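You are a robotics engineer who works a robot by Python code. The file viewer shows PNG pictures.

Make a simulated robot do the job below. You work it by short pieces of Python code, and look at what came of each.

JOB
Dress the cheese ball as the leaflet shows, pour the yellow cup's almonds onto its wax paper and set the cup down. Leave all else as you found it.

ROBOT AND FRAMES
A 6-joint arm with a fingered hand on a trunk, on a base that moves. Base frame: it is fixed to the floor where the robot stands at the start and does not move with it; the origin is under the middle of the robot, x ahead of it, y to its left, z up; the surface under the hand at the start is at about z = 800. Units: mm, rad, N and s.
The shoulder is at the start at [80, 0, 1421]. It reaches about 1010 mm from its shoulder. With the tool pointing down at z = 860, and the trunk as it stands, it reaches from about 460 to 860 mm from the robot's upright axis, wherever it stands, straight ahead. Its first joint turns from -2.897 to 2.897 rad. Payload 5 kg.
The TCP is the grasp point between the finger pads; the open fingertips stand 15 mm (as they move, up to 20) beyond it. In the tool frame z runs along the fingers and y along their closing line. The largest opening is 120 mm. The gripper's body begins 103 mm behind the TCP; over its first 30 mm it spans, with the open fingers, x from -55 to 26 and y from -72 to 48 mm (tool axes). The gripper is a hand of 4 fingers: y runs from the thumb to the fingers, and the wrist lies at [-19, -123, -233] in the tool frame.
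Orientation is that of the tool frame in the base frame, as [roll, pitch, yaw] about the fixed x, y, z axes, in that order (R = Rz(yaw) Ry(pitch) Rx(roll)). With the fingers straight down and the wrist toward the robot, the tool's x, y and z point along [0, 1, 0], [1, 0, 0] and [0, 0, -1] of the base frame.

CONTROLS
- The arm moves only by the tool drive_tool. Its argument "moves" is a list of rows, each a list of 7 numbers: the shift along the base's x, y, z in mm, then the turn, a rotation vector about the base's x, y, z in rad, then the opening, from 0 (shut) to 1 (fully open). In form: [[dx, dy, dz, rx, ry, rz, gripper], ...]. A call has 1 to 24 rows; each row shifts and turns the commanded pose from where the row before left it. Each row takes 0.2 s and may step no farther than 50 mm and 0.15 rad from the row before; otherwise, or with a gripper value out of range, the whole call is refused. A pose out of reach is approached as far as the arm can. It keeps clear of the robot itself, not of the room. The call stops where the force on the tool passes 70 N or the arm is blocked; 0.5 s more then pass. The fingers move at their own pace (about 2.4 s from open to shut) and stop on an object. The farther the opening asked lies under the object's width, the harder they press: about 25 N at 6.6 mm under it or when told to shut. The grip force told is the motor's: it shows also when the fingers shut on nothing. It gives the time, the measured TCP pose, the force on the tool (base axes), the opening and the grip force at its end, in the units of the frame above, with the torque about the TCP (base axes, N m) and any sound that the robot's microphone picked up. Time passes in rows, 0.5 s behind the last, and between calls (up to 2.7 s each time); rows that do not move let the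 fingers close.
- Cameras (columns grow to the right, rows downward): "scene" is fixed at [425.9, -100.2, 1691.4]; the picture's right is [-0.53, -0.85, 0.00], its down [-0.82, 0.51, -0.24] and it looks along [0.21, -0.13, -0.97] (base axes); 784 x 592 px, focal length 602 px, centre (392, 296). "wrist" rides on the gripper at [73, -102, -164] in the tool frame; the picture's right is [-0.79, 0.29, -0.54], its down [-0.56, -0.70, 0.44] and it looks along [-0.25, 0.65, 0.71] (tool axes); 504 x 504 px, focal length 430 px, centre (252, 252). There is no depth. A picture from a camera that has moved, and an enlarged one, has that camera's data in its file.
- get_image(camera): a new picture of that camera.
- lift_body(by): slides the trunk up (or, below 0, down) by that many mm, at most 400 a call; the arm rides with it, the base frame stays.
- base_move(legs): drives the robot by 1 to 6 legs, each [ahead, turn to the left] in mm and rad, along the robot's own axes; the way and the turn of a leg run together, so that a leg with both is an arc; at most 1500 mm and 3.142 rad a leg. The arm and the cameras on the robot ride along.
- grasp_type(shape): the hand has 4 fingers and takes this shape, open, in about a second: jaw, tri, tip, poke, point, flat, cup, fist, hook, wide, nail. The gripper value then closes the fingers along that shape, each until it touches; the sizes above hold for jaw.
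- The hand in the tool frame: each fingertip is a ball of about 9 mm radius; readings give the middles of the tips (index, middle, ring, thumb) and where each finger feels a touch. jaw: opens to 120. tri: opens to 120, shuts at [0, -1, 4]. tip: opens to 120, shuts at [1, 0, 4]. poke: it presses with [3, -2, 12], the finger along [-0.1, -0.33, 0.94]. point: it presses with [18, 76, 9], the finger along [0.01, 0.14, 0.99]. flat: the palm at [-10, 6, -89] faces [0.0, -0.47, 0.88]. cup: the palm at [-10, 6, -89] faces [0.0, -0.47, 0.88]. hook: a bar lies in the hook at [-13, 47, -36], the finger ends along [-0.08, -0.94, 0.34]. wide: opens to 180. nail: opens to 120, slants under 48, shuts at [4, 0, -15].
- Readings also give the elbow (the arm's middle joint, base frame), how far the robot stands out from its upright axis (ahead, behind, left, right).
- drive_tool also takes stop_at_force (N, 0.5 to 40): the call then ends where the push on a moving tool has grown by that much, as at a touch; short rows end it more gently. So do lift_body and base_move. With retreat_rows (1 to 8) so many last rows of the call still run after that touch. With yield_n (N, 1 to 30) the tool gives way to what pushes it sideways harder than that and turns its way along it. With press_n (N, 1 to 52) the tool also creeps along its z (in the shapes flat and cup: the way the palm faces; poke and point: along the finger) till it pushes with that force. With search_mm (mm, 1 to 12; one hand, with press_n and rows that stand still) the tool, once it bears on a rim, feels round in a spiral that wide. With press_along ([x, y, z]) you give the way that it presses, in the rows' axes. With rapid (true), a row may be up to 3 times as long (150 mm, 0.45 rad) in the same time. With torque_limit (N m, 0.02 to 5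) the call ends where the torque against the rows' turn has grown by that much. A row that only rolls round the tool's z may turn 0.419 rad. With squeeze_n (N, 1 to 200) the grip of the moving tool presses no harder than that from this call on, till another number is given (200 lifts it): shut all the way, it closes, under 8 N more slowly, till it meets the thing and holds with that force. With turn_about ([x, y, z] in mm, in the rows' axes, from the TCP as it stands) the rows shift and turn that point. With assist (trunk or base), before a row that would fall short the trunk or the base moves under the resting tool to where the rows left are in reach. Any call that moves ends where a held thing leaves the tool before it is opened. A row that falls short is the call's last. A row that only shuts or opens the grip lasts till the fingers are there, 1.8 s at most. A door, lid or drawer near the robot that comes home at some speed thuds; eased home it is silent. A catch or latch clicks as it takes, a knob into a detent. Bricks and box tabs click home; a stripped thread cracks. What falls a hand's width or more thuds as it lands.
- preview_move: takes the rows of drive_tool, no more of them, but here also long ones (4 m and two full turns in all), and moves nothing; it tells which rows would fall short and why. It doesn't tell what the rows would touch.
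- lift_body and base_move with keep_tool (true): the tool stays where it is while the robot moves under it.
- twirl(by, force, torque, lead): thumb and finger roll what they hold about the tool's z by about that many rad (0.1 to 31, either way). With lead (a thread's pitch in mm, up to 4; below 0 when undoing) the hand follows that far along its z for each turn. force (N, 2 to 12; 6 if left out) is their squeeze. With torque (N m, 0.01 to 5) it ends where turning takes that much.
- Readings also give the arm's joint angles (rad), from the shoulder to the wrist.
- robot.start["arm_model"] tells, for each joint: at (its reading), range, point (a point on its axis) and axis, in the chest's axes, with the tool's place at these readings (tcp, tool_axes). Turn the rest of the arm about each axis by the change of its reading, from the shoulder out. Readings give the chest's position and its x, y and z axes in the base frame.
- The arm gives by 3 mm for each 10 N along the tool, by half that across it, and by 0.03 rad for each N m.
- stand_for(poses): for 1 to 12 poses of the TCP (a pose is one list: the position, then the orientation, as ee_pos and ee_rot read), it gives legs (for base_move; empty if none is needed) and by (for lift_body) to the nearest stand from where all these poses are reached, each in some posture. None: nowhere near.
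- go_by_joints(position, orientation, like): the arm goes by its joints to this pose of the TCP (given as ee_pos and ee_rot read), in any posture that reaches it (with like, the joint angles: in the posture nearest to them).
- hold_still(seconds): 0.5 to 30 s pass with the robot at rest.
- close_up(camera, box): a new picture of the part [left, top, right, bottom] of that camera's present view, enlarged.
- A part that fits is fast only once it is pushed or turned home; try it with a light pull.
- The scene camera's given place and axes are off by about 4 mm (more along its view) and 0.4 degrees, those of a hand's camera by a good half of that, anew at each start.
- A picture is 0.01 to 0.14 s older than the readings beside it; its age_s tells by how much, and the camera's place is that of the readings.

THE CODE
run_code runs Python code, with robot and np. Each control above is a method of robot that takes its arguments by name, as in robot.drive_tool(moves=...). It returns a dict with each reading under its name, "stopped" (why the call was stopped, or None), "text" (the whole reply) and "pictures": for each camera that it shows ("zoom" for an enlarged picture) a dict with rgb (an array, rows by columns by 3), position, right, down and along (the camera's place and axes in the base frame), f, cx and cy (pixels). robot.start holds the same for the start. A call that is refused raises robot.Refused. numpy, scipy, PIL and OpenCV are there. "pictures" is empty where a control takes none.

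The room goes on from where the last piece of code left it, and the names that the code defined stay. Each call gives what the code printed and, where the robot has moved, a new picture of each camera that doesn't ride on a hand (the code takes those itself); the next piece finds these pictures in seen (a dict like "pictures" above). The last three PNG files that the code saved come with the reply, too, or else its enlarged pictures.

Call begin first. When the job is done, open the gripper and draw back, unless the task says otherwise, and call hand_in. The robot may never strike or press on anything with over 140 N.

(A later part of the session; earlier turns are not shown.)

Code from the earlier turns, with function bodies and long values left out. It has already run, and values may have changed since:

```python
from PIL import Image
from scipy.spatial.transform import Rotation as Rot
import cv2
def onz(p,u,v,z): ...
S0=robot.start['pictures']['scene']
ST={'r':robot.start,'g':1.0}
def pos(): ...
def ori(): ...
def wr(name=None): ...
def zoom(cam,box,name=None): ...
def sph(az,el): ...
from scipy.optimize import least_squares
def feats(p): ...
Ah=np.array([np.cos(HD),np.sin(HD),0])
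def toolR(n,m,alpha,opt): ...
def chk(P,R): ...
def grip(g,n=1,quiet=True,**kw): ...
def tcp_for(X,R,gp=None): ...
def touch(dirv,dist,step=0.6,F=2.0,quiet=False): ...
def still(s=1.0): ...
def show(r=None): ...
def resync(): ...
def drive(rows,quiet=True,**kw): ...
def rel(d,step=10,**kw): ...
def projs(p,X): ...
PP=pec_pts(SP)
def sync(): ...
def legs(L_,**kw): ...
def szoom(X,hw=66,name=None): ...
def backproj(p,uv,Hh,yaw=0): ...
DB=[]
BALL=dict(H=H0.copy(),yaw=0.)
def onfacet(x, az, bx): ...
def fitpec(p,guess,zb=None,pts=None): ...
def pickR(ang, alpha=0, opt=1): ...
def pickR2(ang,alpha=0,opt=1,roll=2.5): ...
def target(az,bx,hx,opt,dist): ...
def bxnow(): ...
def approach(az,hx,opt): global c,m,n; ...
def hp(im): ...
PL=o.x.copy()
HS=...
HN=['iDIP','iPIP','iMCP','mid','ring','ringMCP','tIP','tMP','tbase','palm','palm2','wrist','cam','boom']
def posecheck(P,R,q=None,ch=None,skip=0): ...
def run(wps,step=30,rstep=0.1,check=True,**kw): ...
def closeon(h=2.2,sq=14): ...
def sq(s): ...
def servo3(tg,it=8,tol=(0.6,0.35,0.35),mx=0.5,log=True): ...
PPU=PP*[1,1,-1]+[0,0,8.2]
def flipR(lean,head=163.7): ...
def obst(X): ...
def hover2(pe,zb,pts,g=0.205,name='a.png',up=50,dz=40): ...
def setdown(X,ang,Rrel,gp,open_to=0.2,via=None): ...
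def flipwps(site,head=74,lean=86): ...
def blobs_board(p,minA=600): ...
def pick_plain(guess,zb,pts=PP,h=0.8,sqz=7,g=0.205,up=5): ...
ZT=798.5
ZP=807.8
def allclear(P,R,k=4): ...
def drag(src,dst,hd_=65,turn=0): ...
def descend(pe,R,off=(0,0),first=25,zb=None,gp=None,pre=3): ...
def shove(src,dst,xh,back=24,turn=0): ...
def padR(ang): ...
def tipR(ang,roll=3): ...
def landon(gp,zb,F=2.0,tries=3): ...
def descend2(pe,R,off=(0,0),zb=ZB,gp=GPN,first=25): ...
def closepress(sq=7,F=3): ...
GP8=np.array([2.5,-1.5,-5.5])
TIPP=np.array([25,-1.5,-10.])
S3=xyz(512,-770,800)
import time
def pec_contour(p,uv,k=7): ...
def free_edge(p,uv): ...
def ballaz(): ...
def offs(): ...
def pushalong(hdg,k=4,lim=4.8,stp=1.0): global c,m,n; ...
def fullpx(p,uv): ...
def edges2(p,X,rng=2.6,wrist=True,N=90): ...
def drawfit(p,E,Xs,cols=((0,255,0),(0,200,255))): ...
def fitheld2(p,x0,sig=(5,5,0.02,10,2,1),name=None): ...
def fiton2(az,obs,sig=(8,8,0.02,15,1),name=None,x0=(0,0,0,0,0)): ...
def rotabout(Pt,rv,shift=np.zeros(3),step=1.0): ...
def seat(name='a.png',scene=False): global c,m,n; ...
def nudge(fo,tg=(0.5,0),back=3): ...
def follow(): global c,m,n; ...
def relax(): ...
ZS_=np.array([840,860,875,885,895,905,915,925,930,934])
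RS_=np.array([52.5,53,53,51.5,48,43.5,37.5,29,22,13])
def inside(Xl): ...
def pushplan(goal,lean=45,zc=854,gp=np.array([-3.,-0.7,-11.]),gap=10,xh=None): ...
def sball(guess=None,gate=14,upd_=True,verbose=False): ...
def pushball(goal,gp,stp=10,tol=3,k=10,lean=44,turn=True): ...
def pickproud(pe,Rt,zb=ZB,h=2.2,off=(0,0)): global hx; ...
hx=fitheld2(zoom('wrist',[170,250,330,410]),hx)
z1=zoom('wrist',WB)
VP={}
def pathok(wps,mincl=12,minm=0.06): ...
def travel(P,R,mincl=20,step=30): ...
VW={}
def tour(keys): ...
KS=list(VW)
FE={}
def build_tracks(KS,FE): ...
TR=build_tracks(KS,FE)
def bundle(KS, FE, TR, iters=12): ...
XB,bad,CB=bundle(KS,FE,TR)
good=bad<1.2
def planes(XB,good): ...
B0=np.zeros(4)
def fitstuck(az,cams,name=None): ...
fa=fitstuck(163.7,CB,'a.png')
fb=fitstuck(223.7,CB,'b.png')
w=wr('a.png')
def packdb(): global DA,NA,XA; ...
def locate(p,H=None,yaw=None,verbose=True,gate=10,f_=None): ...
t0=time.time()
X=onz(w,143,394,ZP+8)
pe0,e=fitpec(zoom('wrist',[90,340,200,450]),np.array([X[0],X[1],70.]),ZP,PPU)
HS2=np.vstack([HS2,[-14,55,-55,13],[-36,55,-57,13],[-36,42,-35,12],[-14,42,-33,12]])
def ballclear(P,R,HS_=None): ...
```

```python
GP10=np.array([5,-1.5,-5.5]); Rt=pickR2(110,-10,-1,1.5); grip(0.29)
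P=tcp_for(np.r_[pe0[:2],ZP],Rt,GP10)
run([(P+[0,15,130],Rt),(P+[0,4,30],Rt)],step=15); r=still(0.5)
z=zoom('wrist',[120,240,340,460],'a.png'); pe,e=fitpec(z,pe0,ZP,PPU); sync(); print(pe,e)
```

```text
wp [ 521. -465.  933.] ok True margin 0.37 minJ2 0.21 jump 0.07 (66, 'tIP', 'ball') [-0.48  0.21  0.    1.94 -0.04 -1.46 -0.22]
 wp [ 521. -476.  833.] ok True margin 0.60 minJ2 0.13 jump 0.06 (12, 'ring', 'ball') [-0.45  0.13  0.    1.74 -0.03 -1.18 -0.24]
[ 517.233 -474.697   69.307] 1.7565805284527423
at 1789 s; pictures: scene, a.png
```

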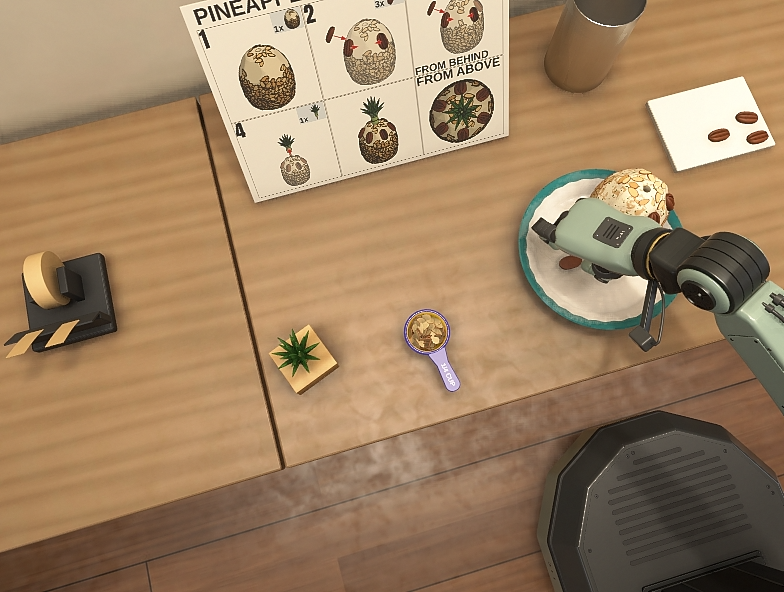

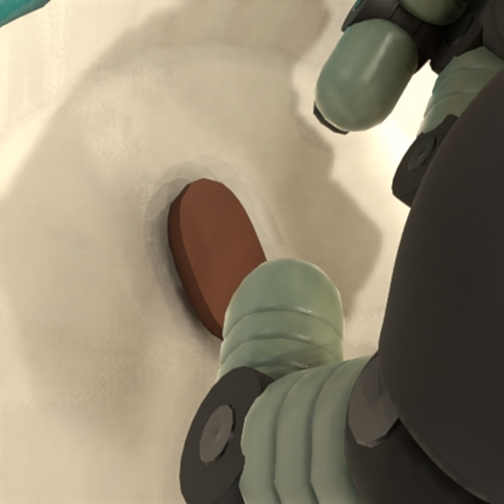

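```python
tz=descend2(np.r_[pe0[:2],110],Rt,off=(0,-1),zb=ZP,gp=GP10,first=22)
assert tz<ZP+3.5
r=drive([[0,0,0,0,0,0,0.0]]*8,squeeze_n=3); r=still(0.5); show(); z1=zoom('wrist',[170,250,330,410],'a.png')
```

```text
clock:1797.1 | ee_pos:[520.7, -480.6, 803.6] | ee_rot:[3.116, 0.174, 1.915] | ft_force:[-0.7, -0.7, 1.0] | moment:[0.0, -0.04, 0.01] | opening:34.8 | grip_force:0.0 | joint angles:[-0.445, 0.119, 0.0, 1.665, -0.024, -1.094, -0.236] | elbow:[57.1, -561.2, 997.7] | STOP: stopped in row 17: the force on the tool changed by as much as was asked; the commanded pose now lies on the row's line, as far along as the tool got
    touch: [[8.3, 22.8, -4.8], -, -, -] / joints allow a turn about the tool's z of: [2.793, -2.443] / stopped in row 17: the force on the tool changed by as much as was asked; the commanded pose now lies on the row's line, as far along as the tool got
[520.8, -480.7, 803.6] F [-0.41, 0.07, 1.48] op 34.8 gf 0.0 (array([  3.3,  26.7, -14.7]), array([  3. , -27.2, -16.6])) touch [[8.1, 22.3, -4.8], None, None, None] None
tool point z 808.1117551332967
[522.0, -480.2, 804.0] F [-0.24, -0.12, 0.42] op 16.3 gf 4.1 (array([  5.2,  15.8, -15.6]), array([  3.3, -20.5, -16.7])) touch [[5.7, 9.2, -12.8], None, None, [1.8, -11.6, -14.2]] None
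at 1801 s; pictures: scene, a.png
```

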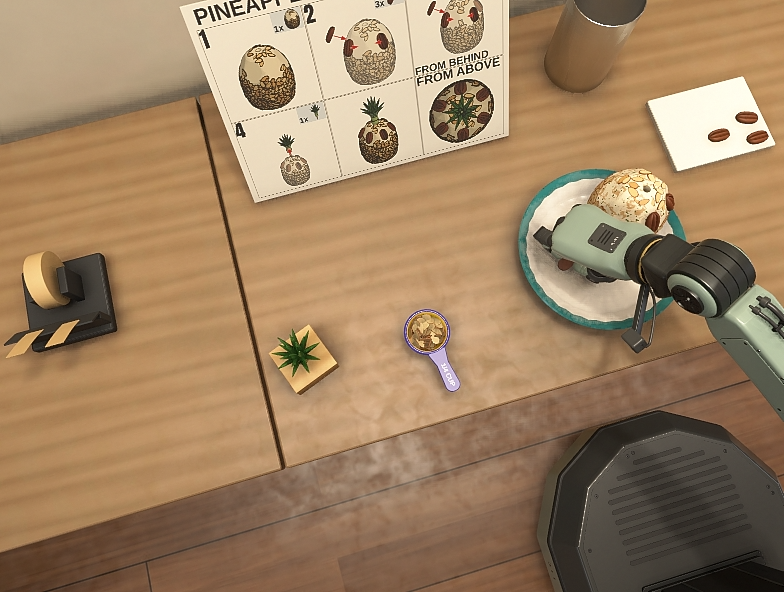

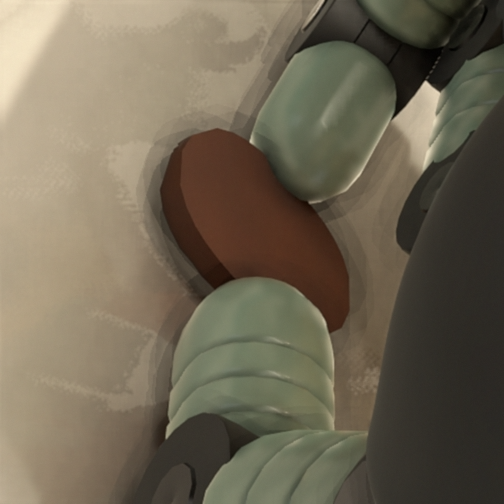

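```python
for k in range(2):
    r=drive([[0,0,0,0,0,0,0.21]]*2); r=drive([[0,0,0,0,0,0,0.0]]*6,squeeze_n=4); r=still(0.5); show()
r=drive([[0,0,0,0,0,0,0.21]]*2); r=touch([0,0,-1],3,step=0.3,F=1.6,quiet=True)
z1,z2=closeon(0.0,6); Image.fromarray(np.hstack([z1['rgb'],z2['rgb']])).save('a.png')
```

```text
[521.9, -480.2, 804.0] F [0.0, 0.17, 0.91] op 14.7 gf 3.6 (array([  5.5,  15.6, -14.9]), array([  3.4, -19.3, -17.6])) touch [[5.8, 8.4, -14.3], None, None, [2.7, -12.4, -13.6]] None
[522.0, -480.2, 804.1] F [-0.11, 0.23, 0.72] op 14.7 gf 3.9 (array([  5.4,  14.9, -14.9]), array([  3.4, -19.2, -17.3])) touch [[4.9, 8.0, -13.1], None, None, [3.2, -11.0, -13.8]] None
clock:1811.4 | ee_pos:[522.2, -480.2, 803.7] | ee_rot:[3.118, 0.174, 1.915] | ft_force:[-0.1, -0.5, 0.1] | moment:[0.0, 0.0, 0.0] | opening:23.5 | grip_force:0.0 | joint angles:[-0.445, 0.119, 0.0, 1.663, -0.024, -1.096, -0.237] | elbow:[57.1, -561.2, 997.7] | STOP: stopped in row 4: the force on the tool changed by as much as was asked; the commanded pose now lies on the row's line, as far along as the tool got
    touch: [[9.0, 13.7, -6.4], -, -, -] / joints allow a turn about the tool's z of: [2.793, -2.443] / stopped in row 4: the force on the tool changed by as much as was asked; the commanded pose now lies on the row's line, as far along as the tool got
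[522.2, -480.2, 803.8] F [-0.18, -0.36, 0.73] op 14.3 gf 7.4 (array([  5.2,  15.7, -14.5]), array([  2.5, -18.9, -17.4])) touch [[5.2, 8.1, -13.2], None, None, [4.1, -11.0, -15.2]] None
[522.2, -480.0, 804.2] F [-0.15, 0.28, 1.55] op 13.4 gf 6.0 (array([  5.2,  15.7, -14.5]), array([  2.5, -18.9, -17.4])) touch [[5.1, 8.4, -12.8], None, None, [3.3, -11.8, -13.8]] None
[520.9, -480.7, 812.2] F [-0.12, 0.23, 0.25] op 13.3 gf 6.1 (array([  5.2,  15.7, -14.5]), array([  2.5, -18.9, -17.4])) touch [[5.5, 8.5, -14.1], None, None, [3.6, -10.6, -13.5]] None
at 1818 s; pictures: scene, a.png
```

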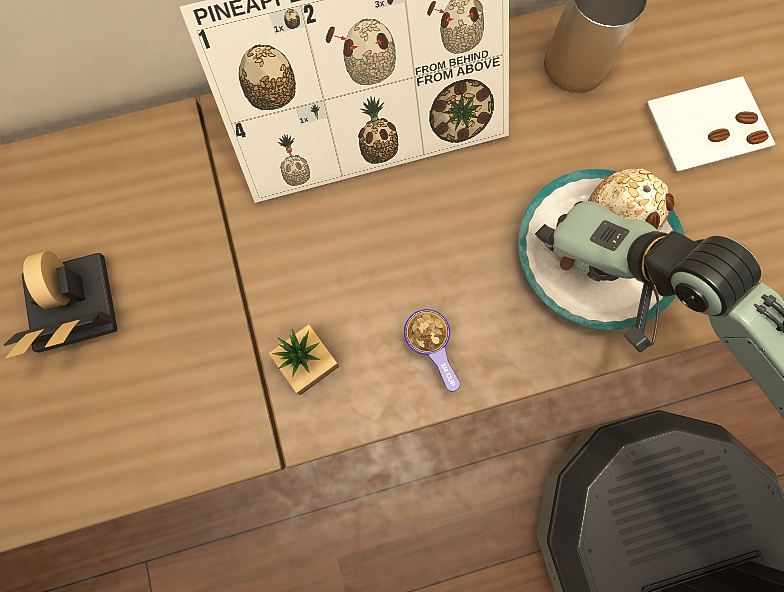

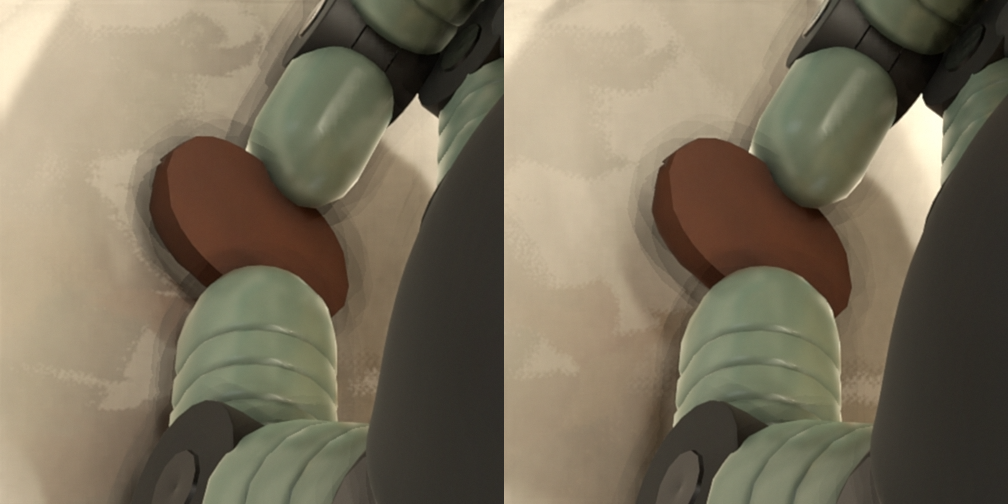

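```python
Rc=pickR2(100,-10,-1,1.5); Rc2=pickR2(74,-10,-1,1.5)
run([(ST['C']+[-10,10,50],None),(np.array([450,-470,872.]),Rc),(np.array([415,-530,872.]),Rc),(np.array([405,-650,865.]),pickR2(85,-10,-1,1.5)),(np.array([450,-775,850.]),Rc2)],step=18); show()
r=legs([[-101,0]]); resync(); show()
run([(np.r_[S3[:2]+Ah[:2]*15,822],Rc2)],step=15); r=rel([0,0,-20],step=4); r=touch([0,0,-1],12,step=0.6,F=2,quiet=True); show(); r=drive([[0,0,0,0,0,0,0.22]]*3); r=rel([0,0,14],step=4)
Xg=pos()+ori().apply([6,-1.5,-8]); pe=hover2(np.r_[Xg[:2],68],ZT,PPU,up=3,g=0.22)
```

```text
wp [ 512. -470.  863.] ok True margin 0.73 minJ2 0.12 jump 0.05 (11, 'ring', 'ball') [-0.47  0.13  0.    1.83 -0.04 -1.27 -0.22]
 wp [ 450. -470.  872.] ok True margin 0.55 minJ2 -0.00 jump 0.08 (19, 'ring', 'ball') [-0.57 -0.    0.    2.01 -0.21 -1.35  0.02]
 wp [ 415. -530.  872.] ok True margin 0.43 minJ2 -0.12 jump 0.06 (22, 'ring', 'ball') [-0.41 -0.12  0.    2.13 -0.11 -1.33 -0.12]
 wp [ 405. -650.  865.] ok True margin 0.43 minJ2 -0.14 jump 0.06 (8, 'iDIP', 'ball') [-0.14 -0.14  0.    2.13 -0.1  -1.31 -0.13]
 wp [ 450. -775.  850.] ok True margin 0.47 minJ2 -0.11 jump 0.05 (44, 'iPIP', 'pec223') [ 0.11  0.04  0.    1.89 -0.07 -1.25 -0.17]
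[451.0, -775.0, 849.2] F [-0.3, -0.5, 0.0] op 13.2 gf 6.2 (array([  5.2,  15.7, -14.5]), array([  2.5, -18.8, -16.9])) touch [[5.9, 7.9, -13.2], None, None, [3.6, -11.2, -13.2]] None
base [ -45.496 -559.144    0.   ] -15.98552248414997 None
[354.3, -745.7, 848.0] F [0.4, 0.7, -0.5] op 13.2 gf 6.0 (array([  5.2,  15.7, -14.5]), array([  2.5, -18.8, -16.9])) touch [[5.2, 8.1, -14.0], None, None, [3.7, -11.1, -12.9]] None
 wp [ 290. -887.  822.] ok True margin 0.68 minJ2 0.04 jump 0.06 (34, 'tIP', 'table') [ 0.49  0.09  0.    1.76  0.19 -1.18 -0.57]
clock:1831.8 | ee_pos:[289.3, -887.9, 801.9] | ee_rot:[3.111, 0.174, 1.296] | ft_force:[-0.4, -0.8, -0.1] | moment:[-0.01, -0.02, 0.02] | opening:9.1 | grip_force:6.0 | joint angles:[0.492, 0.08, 0.0, 1.707, 0.197, -1.119, -0.579] | elbow:[-72.9, -592.8, 994.8] | STOP: stopped in row 4: the force on the tool changed by as much as was asked; the commanded pose now lies on the row's line, as far along as the tool got
    touch: [[2.9, 6.7, -6.8], -, -, [2.7, -11.0, -5.4]] / joints allow a turn about the tool's z of: [3.142, -2.618] / stopped in row 4: the force on the tool changed by as much as was asked; the commanded pose now lies on the row's line, as far along as the tool got
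[289.3, -887.9, 801.9] F [-0.4, -0.8, -0.1] op 9.1 gf 6.0 (array([  4.9,  12.6, -14.1]), array([  2.8, -16.7, -16.1])) touch [[2.9, 6.7, -6.8], None, None, [2.7, -11.0, -5.4]] stopped in row 4: the force on the tool changed by as much as was asked; the commanded pose now lies on the row's line, as far along as the tool got
 wp [ 275. -898.  837.] ok True margin 0.70 minJ2 0.10 jump 0.05 (35, 'tIP', 'table') [ 0.58  0.13  0.    1.76  0.29 -1.31 -0.47]
 wp [ 275. -898.  834.] ok True margin 0.70 minJ2 0.13 jump 0.01 (47, 'iDIP', 'table') [ 0.58  0.13  0.    1.75  0.29 -1.3  -0.47]
pecan [ 291.726 -878.767   74.908] 0.37941490616085827
at 1837 s; pictures: scene, a.png
```

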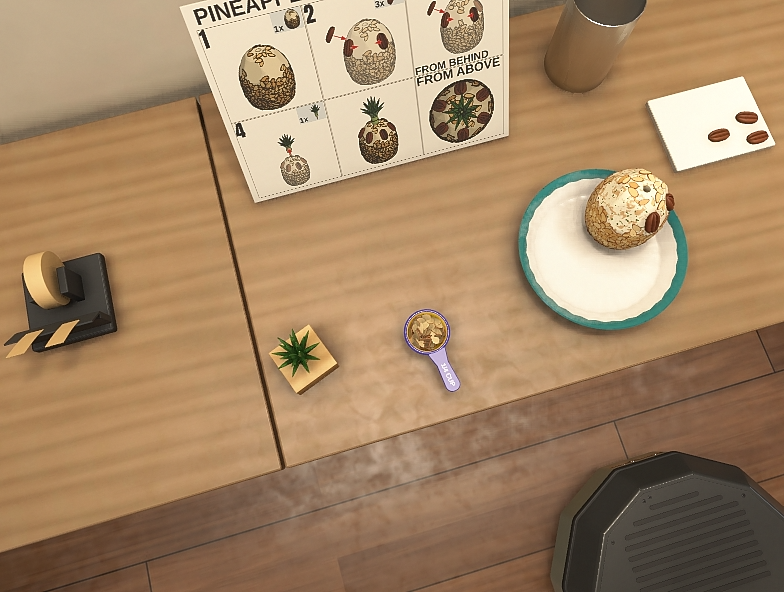

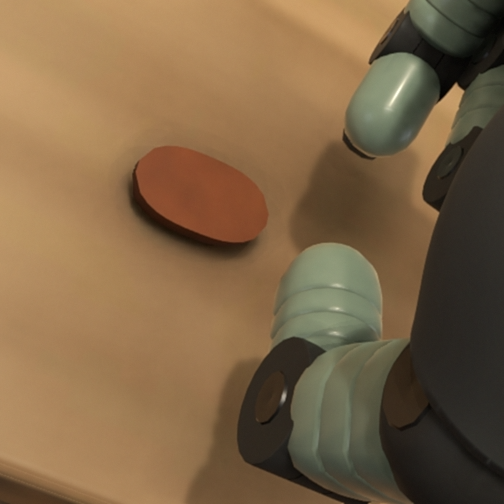

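```python
def flipit(pe):
    Rt=pickR2(pe[2],8,-1,1.5); tz=descend2(pe,Rt,off=(-4,-1),zb=ZT,gp=GP8); assert tz<ZT+2.8
    z1,z2=closeon(0.0,6); assert ST['r']['opening']>12 and ST['r']['grip_force']>5,'poor grip'
    wps=flipwps(S3,lean=85); wps[0]=(ST['C']+[0,0,45],None)
    run(wps,step=12,rstep=0.06); r=still(0.5); show()
    r=touch([0,0,-1],14,step=0.6,F=1.8,quiet=True); r=still(0.5); show(); tip_=pos()+ori().apply(TIPP); print(tip_)
    assert r['opening']>6 and tip_[2]<804
    u=sph(74,0)
    r=drive([list(u*1.0+[0,0,-0.04*i])+[0,0,0,0] for i in range(11)],press_n=1.3,press_along=[0,0,-1]); show()
    r=drive([[0,0,0,0,0,0,0.3]]*3); r=still(0.5)
    run([(ST['C']+[0,0,60],None),(np.r_[S3[:2],885]-sph(74,0)*15,pickR(74))],step=15,rstep=0.08); r=still(0.5)
    return wr('a.png')
w=flipit(pe)
```

```text
clock:1843.6 | ee_pos:[290.0, -884.3, 794.2] | ee_rot:[3.119, -0.144, 1.299] | ft_force:[-0.3, 1.5, 1.9] | moment:[0.01, 0.03, -0.02] | opening:26.5 | grip_force:0.1 | joint angles:[0.627, 0.175, 0.0, 1.552, 0.501, -1.26, -0.627] | elbow:[-57.1, -634.8, 1005.3] | STOP: stopped in row 9: the force on the tool changed by as much as was asked; the commanded pose now lies on the row's line, as far along as the tool got
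    touch: [-, -, -, [-1.8, -15.4, -5.8]] / joints allow a turn about the tool's z of: [3.142, -1.745] / stopped in row 9: the force on the tool changed by as much as was asked; the commanded pose now lies on the row's line, as far along as the tool got
[289.9, -884.4, 793.8] F [0.17, 0.52, 1.83] op 27.1 gf 0.0 (array([  3.7,  22.7, -14.6]), array([  3. , -22.6, -16.4])) touch [None, None, None, [-2.6, -23.5, -7.4]] None
tool point z 799.566818916006
[289.8, -884.4, 795.0] F [0.02, 0.38, 0.61] op 14.0 gf 7.2 (array([  5. ,  15.8, -14.8]), array([  2.8, -17.7, -16.9])) touch [[4.3, 8.3, -14.9], None, None, [3.9, -11.0, -14.8]] None
[289.8, -884.5, 795.3] F [-0.05, -0.2, 0.96] op 12.6 gf 6.5 (array([  5.8,  14.6, -14.5]), array([  3.3, -19.5, -17.3])) touch [[3.9, 7.5, -14.9], None, None, [3.3, -11.0, -13.7]] None
[289.7, -884.7, 803.4] F [0.13, -0.11, -0.05] op 12.7 gf 5.8 (array([  5.8,  14.6, -14.5]), array([  3.3, -19.5, -17.3])) touch [[4.2, 8.0, -13.8], None, None, [3.5, -11.2, -13.7]] None
 wp [ 290. -885.  849.] ok True margin 0.61 minJ2 0.18 jump 0.06 (39, 'tIP', 'table') [ 0.63  0.19  0.    1.69  0.48 -1.4  -0.55]
 wp [ 269. -909.  882.] ok True margin 0.62 minJ2 0.07 jump 0.10 (67, 'tIP', 'table') [ 0.42  0.07  0.    1.94 -0.07 -1.24 -0.57]
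 wp [ 273. -895.  884.] ok True margin 0.63 minJ2 -0.06 jump 0.15 (18, 'cam', 'table') [-0.02 -0.04  0.    1.53 -1.54 -0.94  0.1 ]
 wp [ 273. -895.  832.] ok True margin 1.07 minJ2 -0.03 jump 0.07 (10, 'cam', 'table') [-0.02 -0.01  0.    1.34 -1.66 -0.94  0.3 ]
[273.8, -893.8, 830.2] F [-0.16, -0.08, 0.35] op 12.6 gf 5.6 (array([  5.8,  14.6, -14.5]), array([  3.3, -19.5, -17.3])) touch [[3.9, 7.5, -13.8], None, None, [3.8, -11.3, -14.6]] None
clock:1863.8 | ee_pos:[274.2, -894.1, 826.3] | ee_rot:[3.129, 1.486, 1.278] | ft_force:[0.4, -0.1, 1.3] | moment:[0.02, 0.0, -0.02] | opening:12.6 | grip_force:5.7 | joint angles:[-0.016, 0.0, 0.0, 1.304, -1.682, -0.946, 0.333] | elbow:[-86.9, -556.8, 991.7] | STOP: stopped in row 13: the force on the tool changed by as much as was asked; the commanded pose now lies on the row's line, as far along as the tool got
    touch: [[4.0, 7.6, -13.5], -, -, [3.1, -10.9, -12.9]] / joints allow a turn about the tool's z of: [0.873, -2.269] / stopped in row 13: the force on the tool changed by as much as was asked; the commanded pose now lies on the row's line, as far along as the tool got
[274.2, -894.1, 826.3] F [0.18, 0.1, 1.22] op 12.6 gf 6.0 (array([  5.8,  14.6, -14.5]), array([  3.3, -19.5, -17.3])) touch [[2.9, 8.2, -14.0], None, None, [3.1, -11.3, -13.1]] None
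[ 276.125 -882.082  802.235]
[277.1, -884.5, 824.1] F [-0.5, 0.5, 0.4] op 10.4 gf 5.9 (array([  4.6,  12.5, -14.4]), array([  3.4, -18.3, -15.6])) touch [[3.6, 6.4, -11.6], None, None, [5.4, -12.1, -6.3]] None
 wp [ 277. -884.  884.] ok True margin 1.04 minJ2 -0.04 jump 0.08 (10, 'cam', 'table') [-0.05 -0.04  0.    1.53 -1.55 -0.97  0.11]
 wp [ 271. -897.  885.] ok True margin 0.53 minJ2 -0.06 jump 0.15 (29, 'cam', 'table') [ 0.61  0.18  0.    1.85  0.35 -1.48 -0.54]
at 1875 s; pictures: scene, a.png
```

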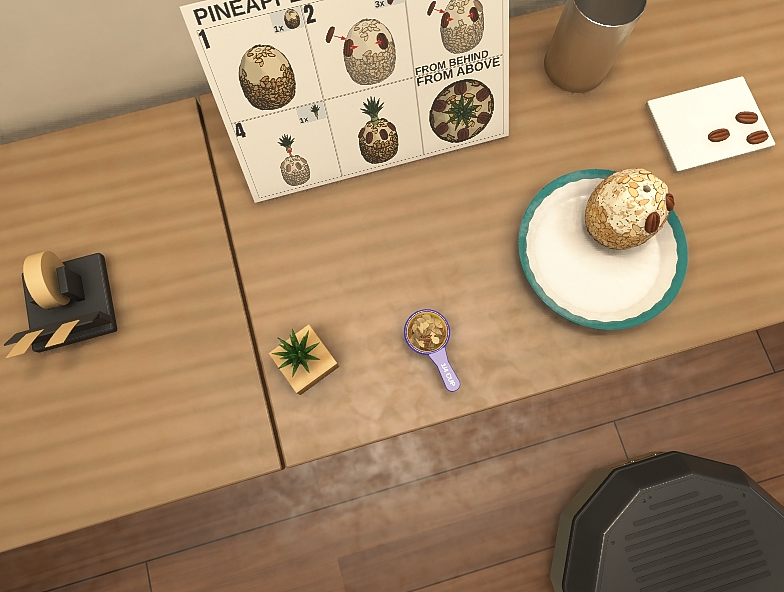

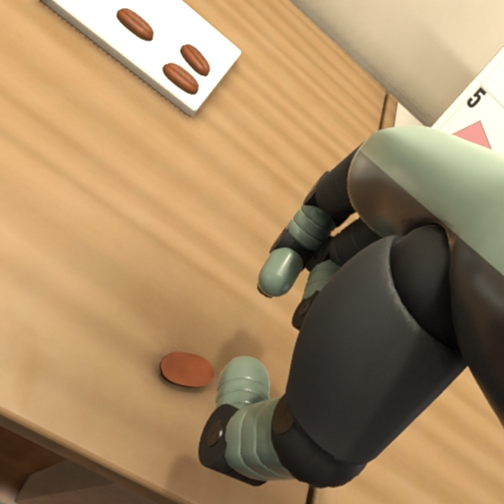

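```python
def flipit(pe):
    Rt=pickR2(pe[2],12,-1,1.5); tz=descend2(pe,Rt,off=(-4,-1),zb=ZT,gp=np.array([1.8,-1.5,-5.5])); assert tz<ZT+2.8
    z1,z2=closeon(0.0,6); assert ST['r']['opening']>12 and ST['r']['grip_force']>5,'poor grip'
    wps=flipwps(S3,lean=86); wps[0]=(ST['C']+[0,0,45],None)
    run(wps,step=12,rstep=0.06); r=still(0.5); show()
    r=touch([0,0,-1],14,step=0.6,F=2.2,quiet=True); r=still(0.5); show(); tip_=pos()+ori().apply(TIPP); print(tip_)
    assert r['opening']>6 and tip_[2]<804
    u=sph(74,0); r=drive([[0,0,0,0,0,0,0]]*3,squeeze_n=3.5,press_n=1.8,press_along=[0,0,-1])
    r=drive([list(u*0.8+[0,0,-0.03*i])+[0,0,0,0] for i in range(17)],press_n=1.8,press_along=[0,0,-1]); show()
    r=drive([[0,0,0,0,0,0,0.3]]*3); r=still(0.5)
    run([(ST['C']+[0,0,60],None),(np.r_[S3[:2],885]-sph(74,0)*15,pickR(74))],step=15,rstep=0.08); r=still(0.5)
    return wr('a.png')
X=onz(w,186,369,ZT+8); pe0,e=fitpec(zoom('wrist',[130,310,240,420]),np.array([X[0],X[1],90.]),ZT,PPU); print(pe0,e)
pe=hover2(pe0,ZT,PPU,up=3,g=0.22)
w=flipit(pe)
```

```text
[ 279.533 -902.707   91.865] 0.35282390025559024
 wp [ 274. -925.  837.] ok True margin 0.54 minJ2 0.20 jump 0.10 (50, 'iDIP', 'table') [ 0.69  0.28  0.    1.56  0.53 -1.47 -0.95]
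 wp [ 274. -925.  834.] ok True margin 0.55 minJ2 0.28 jump 0.01 (47, 'iDIP', 'table') [ 0.69  0.28  0.    1.55  0.53 -1.46 -0.96]
pecan [ 280.118 -902.593   90.654] 0.33605524799174336
clock:1885.6 | ee_pos:[280.6, -906.0, 794.1] | ee_rot:[3.118, -0.208, 1.58] | ft_force:[0.1, 0.4, 1.2] | moment:[-0.02, 0.01, 0.0] | opening:27.2 | grip_force:0.0 | joint angles:[0.714, 0.332, 0.0, 1.319, 0.661, -1.435, -0.949] | elbow:[-33.1, -686.0, 1026.4] | STOP: stopped in row 7: the force on the tool changed by as much as was asked; the commanded pose now lies on the row's line, as far along as the tool got
    touch: [-, -, -, [-2.5, -22.8, -6.8]] / joints allow a turn about the tool's z of: [3.142, -1.047] / stopped in row 7: the force on the tool changed by as much as was asked; the commanded pose now lies on the row's line, as far along as the tool got
[280.7, -905.8, 794.3] F [-0.07, 0.61, 2.38] op 27.0 gf 0.1 (array([  3.6,  22.6, -14.5]), array([  3.3, -23.4, -16. ])) touch [None, None, None, [-2.3, -20.2, -6.9]] None
tool point z 800.0164019604654
[280.7, -906.0, 793.9] F [0.28, -0.27, 1.35] op 13.2 gf 7.0 (array([  4.9,  15.1, -14.7]), array([  3.5, -17.6, -17.4])) touch [[3.6, 8.1, -14.2], None, None, [3.2, -10.7, -13.9]] None
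[280.7, -906.0, 794.1] F [0.19, 0.03, 2.35] op 13.0 gf 6.0 (array([  5.4,  13.7, -15.1]), array([  3.1, -19.6, -17.3])) touch [[4.7, 8.0, -14.7], None, None, [2.9, -11.5, -14.2]] None
[280.8, -907.0, 803.2] F [0.08, 0.11, -0.01] op 10.3 gf 3.1 (array([  5.4,  12.7, -13.7]), array([  3.4, -18.9, -16. ])) touch [[4.3, 5.7, -12.2], None, None, [3.1, -12.3, -6.9]] None
Traceback (most recent call last):
  File "code193", line 15, in <module>
    w=flipit(pe)
  File "code193", line 3, in flipit
    z1,z2=closeon(0.0,6); assert ST['r']['opening']>12 and ST['r']['grip_force']>5,'poor grip'
                                 ^^^^^^^^^^^^^^^^^^^^^^^^^^^^^^^^^^^^^^^^^^^^^^^^^
AssertionError: poor grip
at 1893 s; pictures: scene, a.png
```

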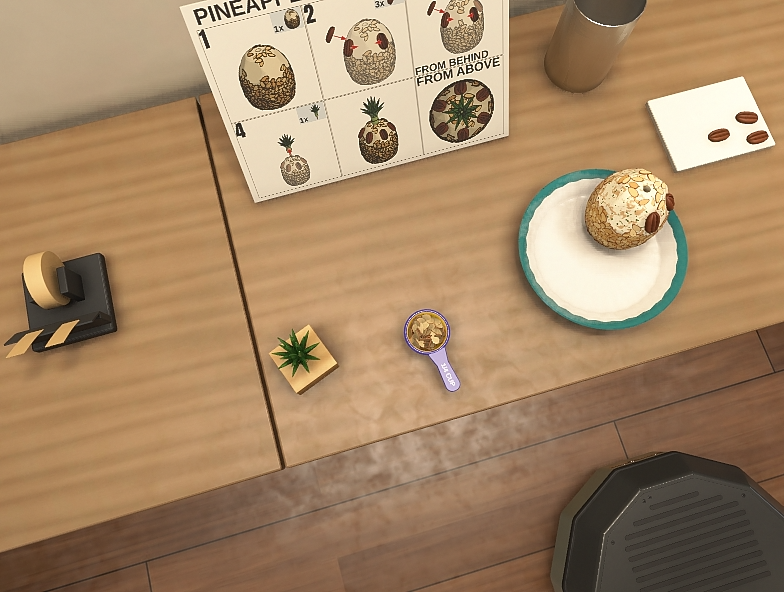

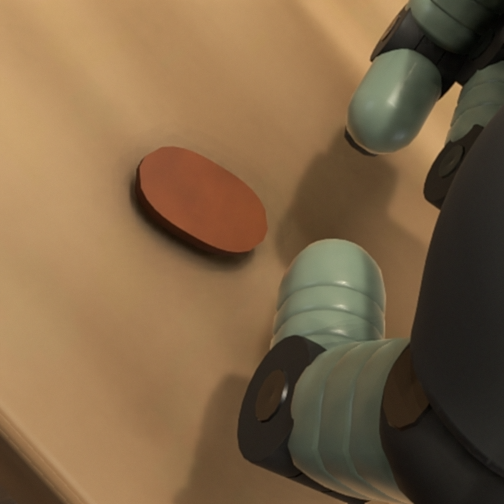

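```python
r=touch([0,0,-1],12,step=0.6,F=2,quiet=True); r=drive([[0,0,0,0,0,0,0.22]]*3); r=rel([0,0,14],step=4)
Xg=pos()+ori().apply([6,-1.5,-8]); pe=hover2(np.r_[Xg[:2],90],ZT,PPU,up=3,g=0.22)
def flipit(pe):
    Rt=pickR2(pe[2],6,-1,1.5); tz=descend2(pe,Rt,off=(-4,-1),zb=ZT,gp=np.array([2.8,-1.5,-5.5])); assert tz<ZT+2.8
    z1,z2=closeon(0.2,6); assert ST['r']['opening']>12 and ST['r']['grip_force']>5,'poor grip'
    wps=flipwps(S3,lean=86); wps[0]=(ST['C']+[0,0,45],None)
    run(wps,step=12,rstep=0.06); r=still(0.5); show()
    r=touch([0,0,-1],14,step=0.6,F=2.2,quiet=True); r=still(0.5); show(); tip_=pos()+ori().apply(TIPP); print(tip_)
    assert r['opening']>6 and tip_[2]<804
    u=sph(74,0); r=drive([[0,0,0,0,0,0,0]]*3,squeeze_n=3.5,press_n=1.8,press_along=[0,0,-1])
    r=drive([list(u*0.8+[0,0,-0.03*i])+[0,0,0,0] for i in range(17)],press_n=1.8,press_along=[0,0,-1]); show()
    r=drive([[0,0,0,0,0,0,0.3]]*3); r=still(0.5)
    run([(ST['C']+[0,0,60],None),(np.r_[S3[:2],885]-sph(74,0)*15,pickR(74))],step=15,rstep=0.08); r=still(0.5)
    return wr('a.png')
w=flipit(pe)
```

```text
clock:1896.0 | ee_pos:[280.0, -907.0, 799.1] | ee_rot:[3.118, -0.208, 1.58] | ft_force:[1.0, 0.1, 0.5] | moment:[0.01, -0.02, 0.01] | opening:10.4 | grip_force:3.1 | joint angles:[0.716, 0.33, 0.0, 1.337, 0.661, -1.447, -0.941] | elbow:[-35.1, -686.8, 1022.9] | STOP: stopped in row 11: the force on the tool changed by as much as was asked; the commanded pose now lies on the row's line, as far along as the tool got
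    touch: [[4.2, 6.1, -12.2], -, -, [3.6, -12.0, -7.0]] / joints allow a turn about the tool's z of: [3.142, -1.047] / stopped in row 11: the force on the tool changed by as much as was asked; the commanded pose now lies on the row's line, as far along as the tool got
 wp [ 273. -926.  837.] ok True margin 0.53 minJ2 0.27 jump 0.07 (34, 'tIP', 'table') [ 0.69  0.27  0.    1.57  0.52 -1.45 -0.92]
 wp [ 273. -926.  834.] ok True margin 0.56 minJ2 0.27 jump 0.01 (47, 'iDIP', 'table') [ 0.69  0.27  0.    1.56  0.52 -1.45 -0.93]
pecan [ 282.928 -899.929   88.214] 0.38065361396202435
clock:1908.0 | ee_pos:[283.7, -906.2, 794.6] | ee_rot:[3.116, -0.112, 1.538] | ft_force:[-0.1, -0.3, 0.9] | moment:[0.01, 0.03, -0.01] | opening:26.9 | grip_force:0.1 | joint angles:[0.682, 0.269, 0.0, 1.426, 0.597, -1.365, -0.915] | elbow:[-42.7, -665.9, 1018.5] | STOP: stopped in row 9: the force on the tool changed by as much as was asked; the commanded pose now lies on the row's line, as far along as the tool got
    touch: [-, -, -, [-3.4, -20.9, -7.8]] / joints allow a turn about the tool's z of: [3.142, -1.396] / stopped in row 9: the force on the tool changed by as much as was asked; the commanded pose now lies on the row's line, as far along as the tool got
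[283.7, -906.2, 794.6] F [0.11, -0.07, 0.8] op 26.9 gf 0.1 (array([  4.4,  23.6, -12.9]), array([  3.9, -22.6, -17. ])) touch [None, None, None, [-2.7, -21.2, -7.1]] None
clock:1910.3 | ee_pos:[284.0, -906.7, 795.0] | ee_rot:[3.116, -0.112, 1.538] | ft_force:[-0.5, 0.4, 1.3] | moment:[0.02, 0.09, -0.01] | opening:26.7 | grip_force:0.1 | joint angles:[0.682, 0.271, 0.0, 1.424, 0.597, -1.365, -0.915] | elbow:[-41.7, -663.4, 1016.7] | STOP: stopped in row 4: the force on the tool changed by as much as was asked; the commanded pose now lies on the row's line, as far along as the tool got
    touch: [-, -, -, [-2.4, -16.9, -6.4]] / joints allow a turn about the tool's z of: [3.142, -1.396] / stopped in row 4: the force on the tool changed by as much as was asked; the commanded pose now lies on the row's line, as far along as the tool got
[284.1, -906.6, 794.6] F [0.14, -0.18, 1.3] op 26.7 gf 0.1 (array([  4.4,  23.6, -12.9]), array([  3.1, -23.7, -15.8])) touch [None, None, None, [-1.5, -17.4, -7.2]] None
tool point z 800.3401779710898
[284.6, -905.4, 794.7] F [0.65, 0.07, 0.54] op 12.4 gf 6.7 (array([  4.4,  14. , -14.7]), array([  3.2, -18.9, -16.2])) touch [[5.2, 8.0, -14.9], None, None, [2.7, -11.0, -13.7]] None
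[284.6, -905.4, 794.7] F [-0.02, -0.1, 1.05] op 12.6 gf 5.6 (array([  5.4,  14. , -14.4]), array([  3.2, -18.9, -16.2])) touch [[3.9, 8.6, -14.7], None, None, [4.5, -11.0, -13.6]] None
[284.2, -905.7, 802.4] F [-0.06, -0.02, 0.25] op 12.7 gf 6.3 (array([  5.4,  14. , -14.4]), array([  3.2, -18.9, -16.2])) touch [[3.9, 8.3, -15.2], None, None, [3.7, -12.5, -13.6]] None
 wp [ 284. -906.  850.] ok True margin 0.51 minJ2 0.28 jump 0.06 (40, 'tIP', 'table') [ 0.68  0.28  0.    1.57  0.59 -1.5  -0.83]
 wp [ 269. -909.  882.] ok True margin 0.54 minJ2 0.07 jump 0.11 (68, 'tIP', 'table') [ 0.42  0.07  0.    1.93 -0.07 -1.24 -0.57]
 wp [ 274. -894.  884.] ok True margin 0.63 minJ2 -0.06 jump 0.15 (17, 'cam', 'table') [-0.02 -0.04  0.    1.52 -1.57 -0.94  0.12]
 wp [ 274. -894.  832.] ok True margin 1.06 minJ2 -0.03 jump 0.07 (10, 'cam', 'table') [-0.02 -0.    0.    1.32 -1.69 -0.95  0.32]
[275.4, -893.3, 831.9] F [-0.14, -0.12, -0.27] op 10.3 gf 6.0 (array([  5.2,  12.3, -15. ]), array([  3.1, -17.5, -16.1])) touch [[3.5, 5.7, -11.5], None, None, [5.7, -12.1, -6.4]] None
clock:1931.3 | ee_pos:[273.4, -894.7, 824.2] | ee_rot:[-3.108, 1.499, 1.323] | ft_force:[-0.1, 0.0, 0.7] | moment:[0.03, 0.0, -0.02] | opening:10.4 | grip_force:6.0 | joint angles:[-0.017, 0.005, 0.0, 1.288, -1.698, -0.949, 0.342] | elbow:[-86.9, -555.9, 993.8] | STOP: stopped in row 15: the force on the tool changed by as much as was asked; the commanded pose now lies on the row's line, as far along as the tool got
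    touch: [[4.4, 5.7, -11.6], -, -, [3.2, -12.2, -6.6]] / joints allow a turn about the tool's z of: [0.873, -2.269] / stopped in row 15: the force on the tool changed by as much as was asked; the commanded pose now lies on the row's line, as far along as the tool got
[273.4, -894.7, 824.2] F [-0.07, -0.27, 1.03] op 10.4 gf 5.8 (array([  5.2,  12.3, -15. ]), array([  4. , -17.9, -15.8])) touch [[4.0, 6.0, -11.7], None, None, [2.4, -11.9, -7.1]] None
[ 275.169 -882.963  799.985]
[276.7, -881.0, 820.3] F [-0.1, -0.4, 0.8] op 10.2 gf 3.8 (array([  5.2,  12.9, -14.2]), array([  3.2, -18. , -15.7])) touch [[5.6, 7.1, -11.1], None, None, [2.3, -12.3, -7.2]] None
 wp [ 277. -881.  880.] ok True margin 1.02 minJ2 -0.04 jump 0.08 (11, 'cam', 'table') [-0.06 -0.04  0.    1.5  -1.57 -0.98  0.13]
 wp [ 271. -897.  885.] ok True margin 0.53 minJ2 -0.06 jump 0.15 (26, 'cam', 'table') [ 0.61  0.18  0.    1.84  0.35 -1.47 -0.55]
at 1945 s; pictures: scene, a.png
```

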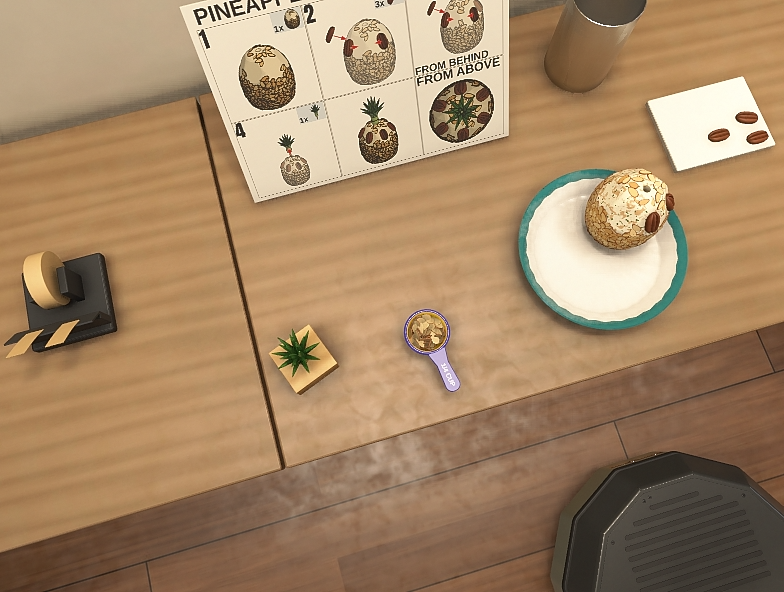

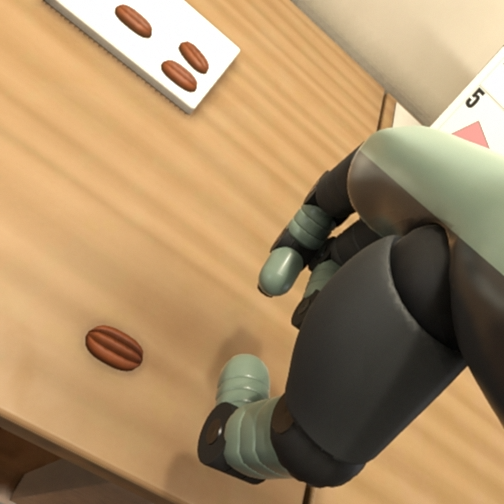

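```python
X=onz(w,114,348,ZT+4); pe0,e=fitpec(zoom('wrist',[55,290,175,410]),np.array([X[0],X[1],75.]),ZT,PP); print(pe0,e)
pe=hover2(pe0,ZT,PP,up=5,g=0.205); Rt=pickR2(pe[2],6,-1,1.5); pickproud(pe,Rt,zb=ZT,h=2.3,off=(-0.5,0))
run([(ST['C']+[20,10,100],None),(np.array([400,-760,1000.]),pickR(80))],step=20); r=legs([[92,0]]); resync()
AZ=103.7;OPT=-1
P,R,c,n,m=target(AZ,bxnow(),hx,OPT,30)
wps=[(np.array([525,-650,1025.]),pickR(85)),(np.array([525,-520,1030.]),toolR(n,m,45,-1)),(P+n*30+[0,0,15],R),(P,R)]
run(wps,step=20,rstep=0.08); r=still(0.5); show()
hx=fitheld2(zoom('wrist',[170,250,330,410]),[0,-0.5,-2.5,-2,-7,1.5],name='a.png')
```

```text
[ 283.258 -859.02    74.54 ] 0.20125328463215353
 wp [ 271. -878.  839.] ok True margin 0.57 minJ2 0.12 jump 0.04 (52, 'iDIP', 'table') [ 0.58  0.12  0.    1.78  0.35 -1.36 -0.57]
 wp [ 271. -878.  834.] ok True margin 0.67 minJ2 0.11 jump 0.01 (47, 'iDIP', 'table') [ 0.58  0.11  0.    1.77  0.35 -1.34 -0.58]
pecan [ 282.961 -860.177   73.693] 0.19433076901780005
clock:1955.3 | ee_pos:[283.8, -860.8, 794.5] | ee_rot:[3.117, -0.101, 1.279] | ft_force:[0.2, -0.1, 0.9] | moment:[0.0, 0.01, -0.03] | opening:24.9 | grip_force:0.2 | joint angles:[0.585, 0.099, 0.0, 1.653, 0.443, -1.232, -0.572] | elbow:[-74.5, -604.8, 998.2] | STOP: stopped in row 11: the force on the tool changed by as much as was asked; the commanded pose now lies on the row's line, as far along as the tool got
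    touch: [-, -, -, [-2.0, -17.7, -7.5]] / joints allow a turn about the tool's z of: [2.443, -2.443] / stopped in row 11: the force on the tool changed by as much as was asked; the commanded pose now lies on the row's line, as far along as the tool got
[283.9, -860.9, 794.9] F [-0.12, -0.18, 0.81] op 24.9 gf 0.0 (array([  4. ,  21. , -15.4]), array([  2.7, -21.5, -16.1])) touch [None, None, None, [-1.6, -15.0, -7.7]] None
clock:1957.3 | ee_pos:[283.4, -860.6, 794.7] | ee_rot:[3.117, -0.101, 1.279] | ft_force:[1.0, -0.1, 1.3] | moment:[-0.03, 0.05, 0.04] | opening:24.9 | grip_force:0.0 | joint angles:[0.583, 0.099, 0.0, 1.655, 0.442, -1.234, -0.571] | elbow:[-73.6, -605.0, 997.9] | STOP: stopped in row 2: the force on the tool changed by as much as was asked; the commanded pose now lies on the row's line, as far along as the tool got
    touch: [-, -, -, [-3.3, -15.5, -5.3]] / joints allow a turn about the tool's z of: [2.443, -2.443] / stopped in row 2: the force on the tool changed by as much as was asked; the commanded pose now lies on the row's line, as far along as the tool got
[283.3, -860.7, 794.3] F [0.2, 0.27, 0.39] op 25.5 gf 0.0 (array([  4. ,  21. , -15.4]), array([  2.7, -23.5, -16.5])) touch None None
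clock:1959.7 | ee_pos:[283.6, -861.2, 793.9] | ee_rot:[3.117, -0.101, 1.279] | ft_force:[-0.6, 0.6, 0.4] | moment:[-0.03, 0.01, 0.0] | opening:25.4 | grip_force:0.1 | joint angles:[0.585, 0.099, 0.0, 1.653, 0.443, -1.232, -0.572] | elbow:[-74.5, -607.7, 996.4] | STOP: stopped in row 4: the force on the tool changed by as much as was asked; the commanded pose now lies on the row's line, as far along as the tool got
    joints allow a turn about the tool's z of: [2.443, -2.443] / stopped in row 4: the force on the tool changed by as much as was asked; the commanded pose now lies on the row's line, as far along as the tool got
[284.2, -860.6, 794.3] F [-0.09, -0.16, 0.56] op 25.4 gf 0.0 (array([  4. ,  21. , -15.4]), array([  2. , -22.2, -16.6])) touch None None
tool point z 798.7390161722057
[283.0, -861.0, 796.1] F [-0.23, 0.17, 0.7] op 11.1 gf 7.2 (array([  5.2,  15.1, -14.5]), array([  2.8, -18.9, -15. ])) touch [[-1.0, 7.3, -7.1], None, None, [-1.5, -11.8, -6.4]] None
[283.1, -860.9, 796.3] F [0.14, 0.24, 1.17] op 10.9 gf 9.8 (array([  4.2,  12.8, -13.4]), array([  2.1, -19.6, -15.8])) touch [[-1.6, 6.5, -7.3], None, None, [-2.0, -12.3, -6.2]] None
[284.1, -862.3, 805.4] F [0.13, 0.32, -0.06] op 10.2 gf 10.0 (array([  4.2,  12.8, -13.4]), array([  2.1, -19.6, -15.8])) touch [[-1.8, 6.8, -6.6], None, None, [-2.6, -12.0, -7.0]] None
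held [ 2.9   1.69 -2.5  -5.99 -7.12  1.53  0.37] 35 0.09
 wp [ 304. -851.  906.] ok True margin 0.50 minJ2 0.11 jump 0.05 (39, 'tIP', 'table') [ 0.53  0.18  0.    1.89  0.39 -1.5  -0.4 ]
 wp [ 400. -760. 1000.] ok True margin 0.31 minJ2 0.19 jump 0.05 (133, 'tIP', 'table') [ 0.21  0.35  0.    1.96  0.19 -1.69 -0.23]
base [  44.264 -557.901    0.   ] -15.870930925123805 None
 wp [ 525. -650. 1025.] ok True margin 0.26 minJ2 0.35 jump 0.05 (121, 'iDIP', 'ball') [-0.08  0.38  0.    2.01  0.07 -1.75 -0.08]
 wp [ 525. -520. 1030.] ok True margin 0.26 minJ2 0.36 jump 0.05 (106, 'iDIP', 'ball') [-0.4   0.36  0.    2.04 -0.08 -1.72 -0.33]
 wp [ 501. -489.  952.] ok True margin 0.35 minJ2 0.11 jump 0.13 (76, 'iDIP', 'ball') [-0.81  0.11  0.    1.85 -0.93 -1.28 -0.11]
 wp [ 510. -514.  922.] ok True margin 0.74 minJ2 0.08 jump 0.05 (40, 'iDIP', 'ball') [-0.75  0.08  0.    1.8  -0.92 -1.18 -0.07]
[508.8, -514.2, 921.1] F [-0.14, 0.07, -0.16] op 9.3 gf 9.6 (array([  5.2,  14.5, -13.6]), array([  3. , -18. , -16.1])) touch [[-0.5, 6.4, -6.4], None, None, [-2.3, -11.2, -5.8]] None
held [ 3.37 -0.17 -2.5  -4.54 -6.74  1.51  0.04] 48 0.11
at 1980 s; pictures: scene, b.png, a.png
```

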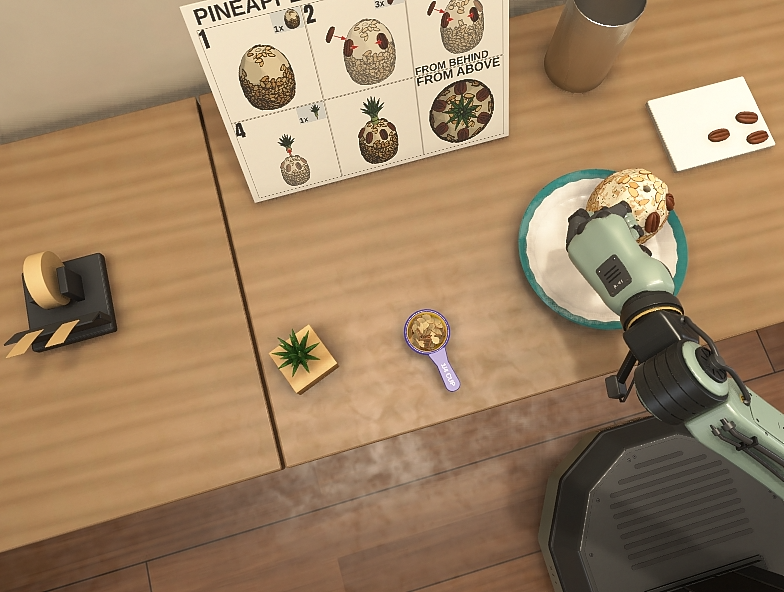

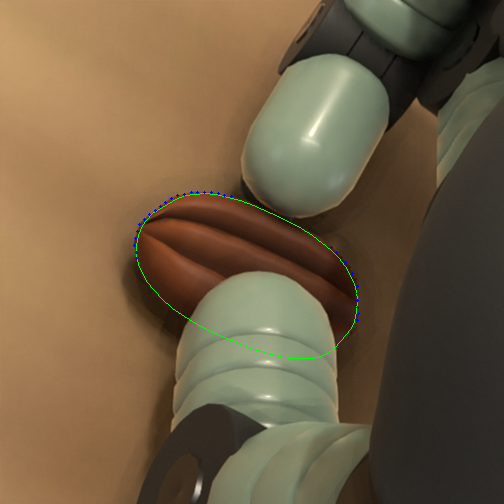

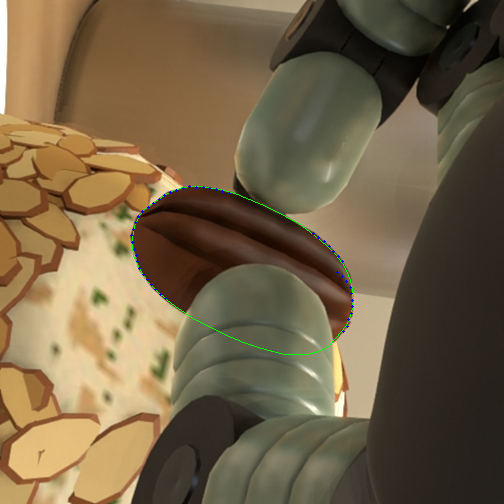

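```python
z,x=approach(AZ,hx,OPT); f3=servo3((2.5,0,0),it=5,log=False,tol=(0.8,0.6,0.6)); print(f3); fo=seat(); print(offs())
```

```text
locate [ 532.  -570.9  932.8    4.6] inliers 1602 of 1900 med 0.35
locate [ 531.3 -570.7  933.5    4.7] inliers 1140 of 1434 med 0.35
clock:1987.8 | ee_pos:[521.9, -538.4, 905.6] | ee_rot:[3.007, 0.921, 1.766] | ft_force:[0.5, -0.3, -0.1] | moment:[0.02, 0.0, -0.02] | opening:9.9 | grip_force:10.3 | joint angles:[-0.681, 0.084, 0.0, 1.759, -0.888, -1.117, -0.108] | elbow:[29.1, -542.4, 997.6] | STOP: stopped in row 22: the force on the tool changed by as much as was asked; the commanded pose now lies on the row's line, as far along as the tool got
    touch: [[-1.3, 6.5, -6.0], -, -, [-1.3, -11.4, -6.1]] / joints allow a turn about the tool's z of: [2.269, -1.92] / stopped in row 22: the force on the tool changed by as much as was asked; the commanded pose now lies on the row's line, as far along as the tool got
[0.53 0.49 0.14]
locate [ 532.7 -571.2  932.     4.8] inliers 909 of 1218 med 0.36
off n,m,t -0.7324579977234402 0.8690901582135292 0.2236663887045675
[ 1.223 -0.082  0.116]
locate [ 532.4 -571.3  932.     4.9] inliers 1019 of 1310 med 0.35
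on flat m,t,n,spin,pitch [ 0.2  0.6 -0.  -0.4  0.1  0. ] [49] 0.07
[-0.5  0.9  0.5]
at 1997 s; pictures: scene, a.png
```

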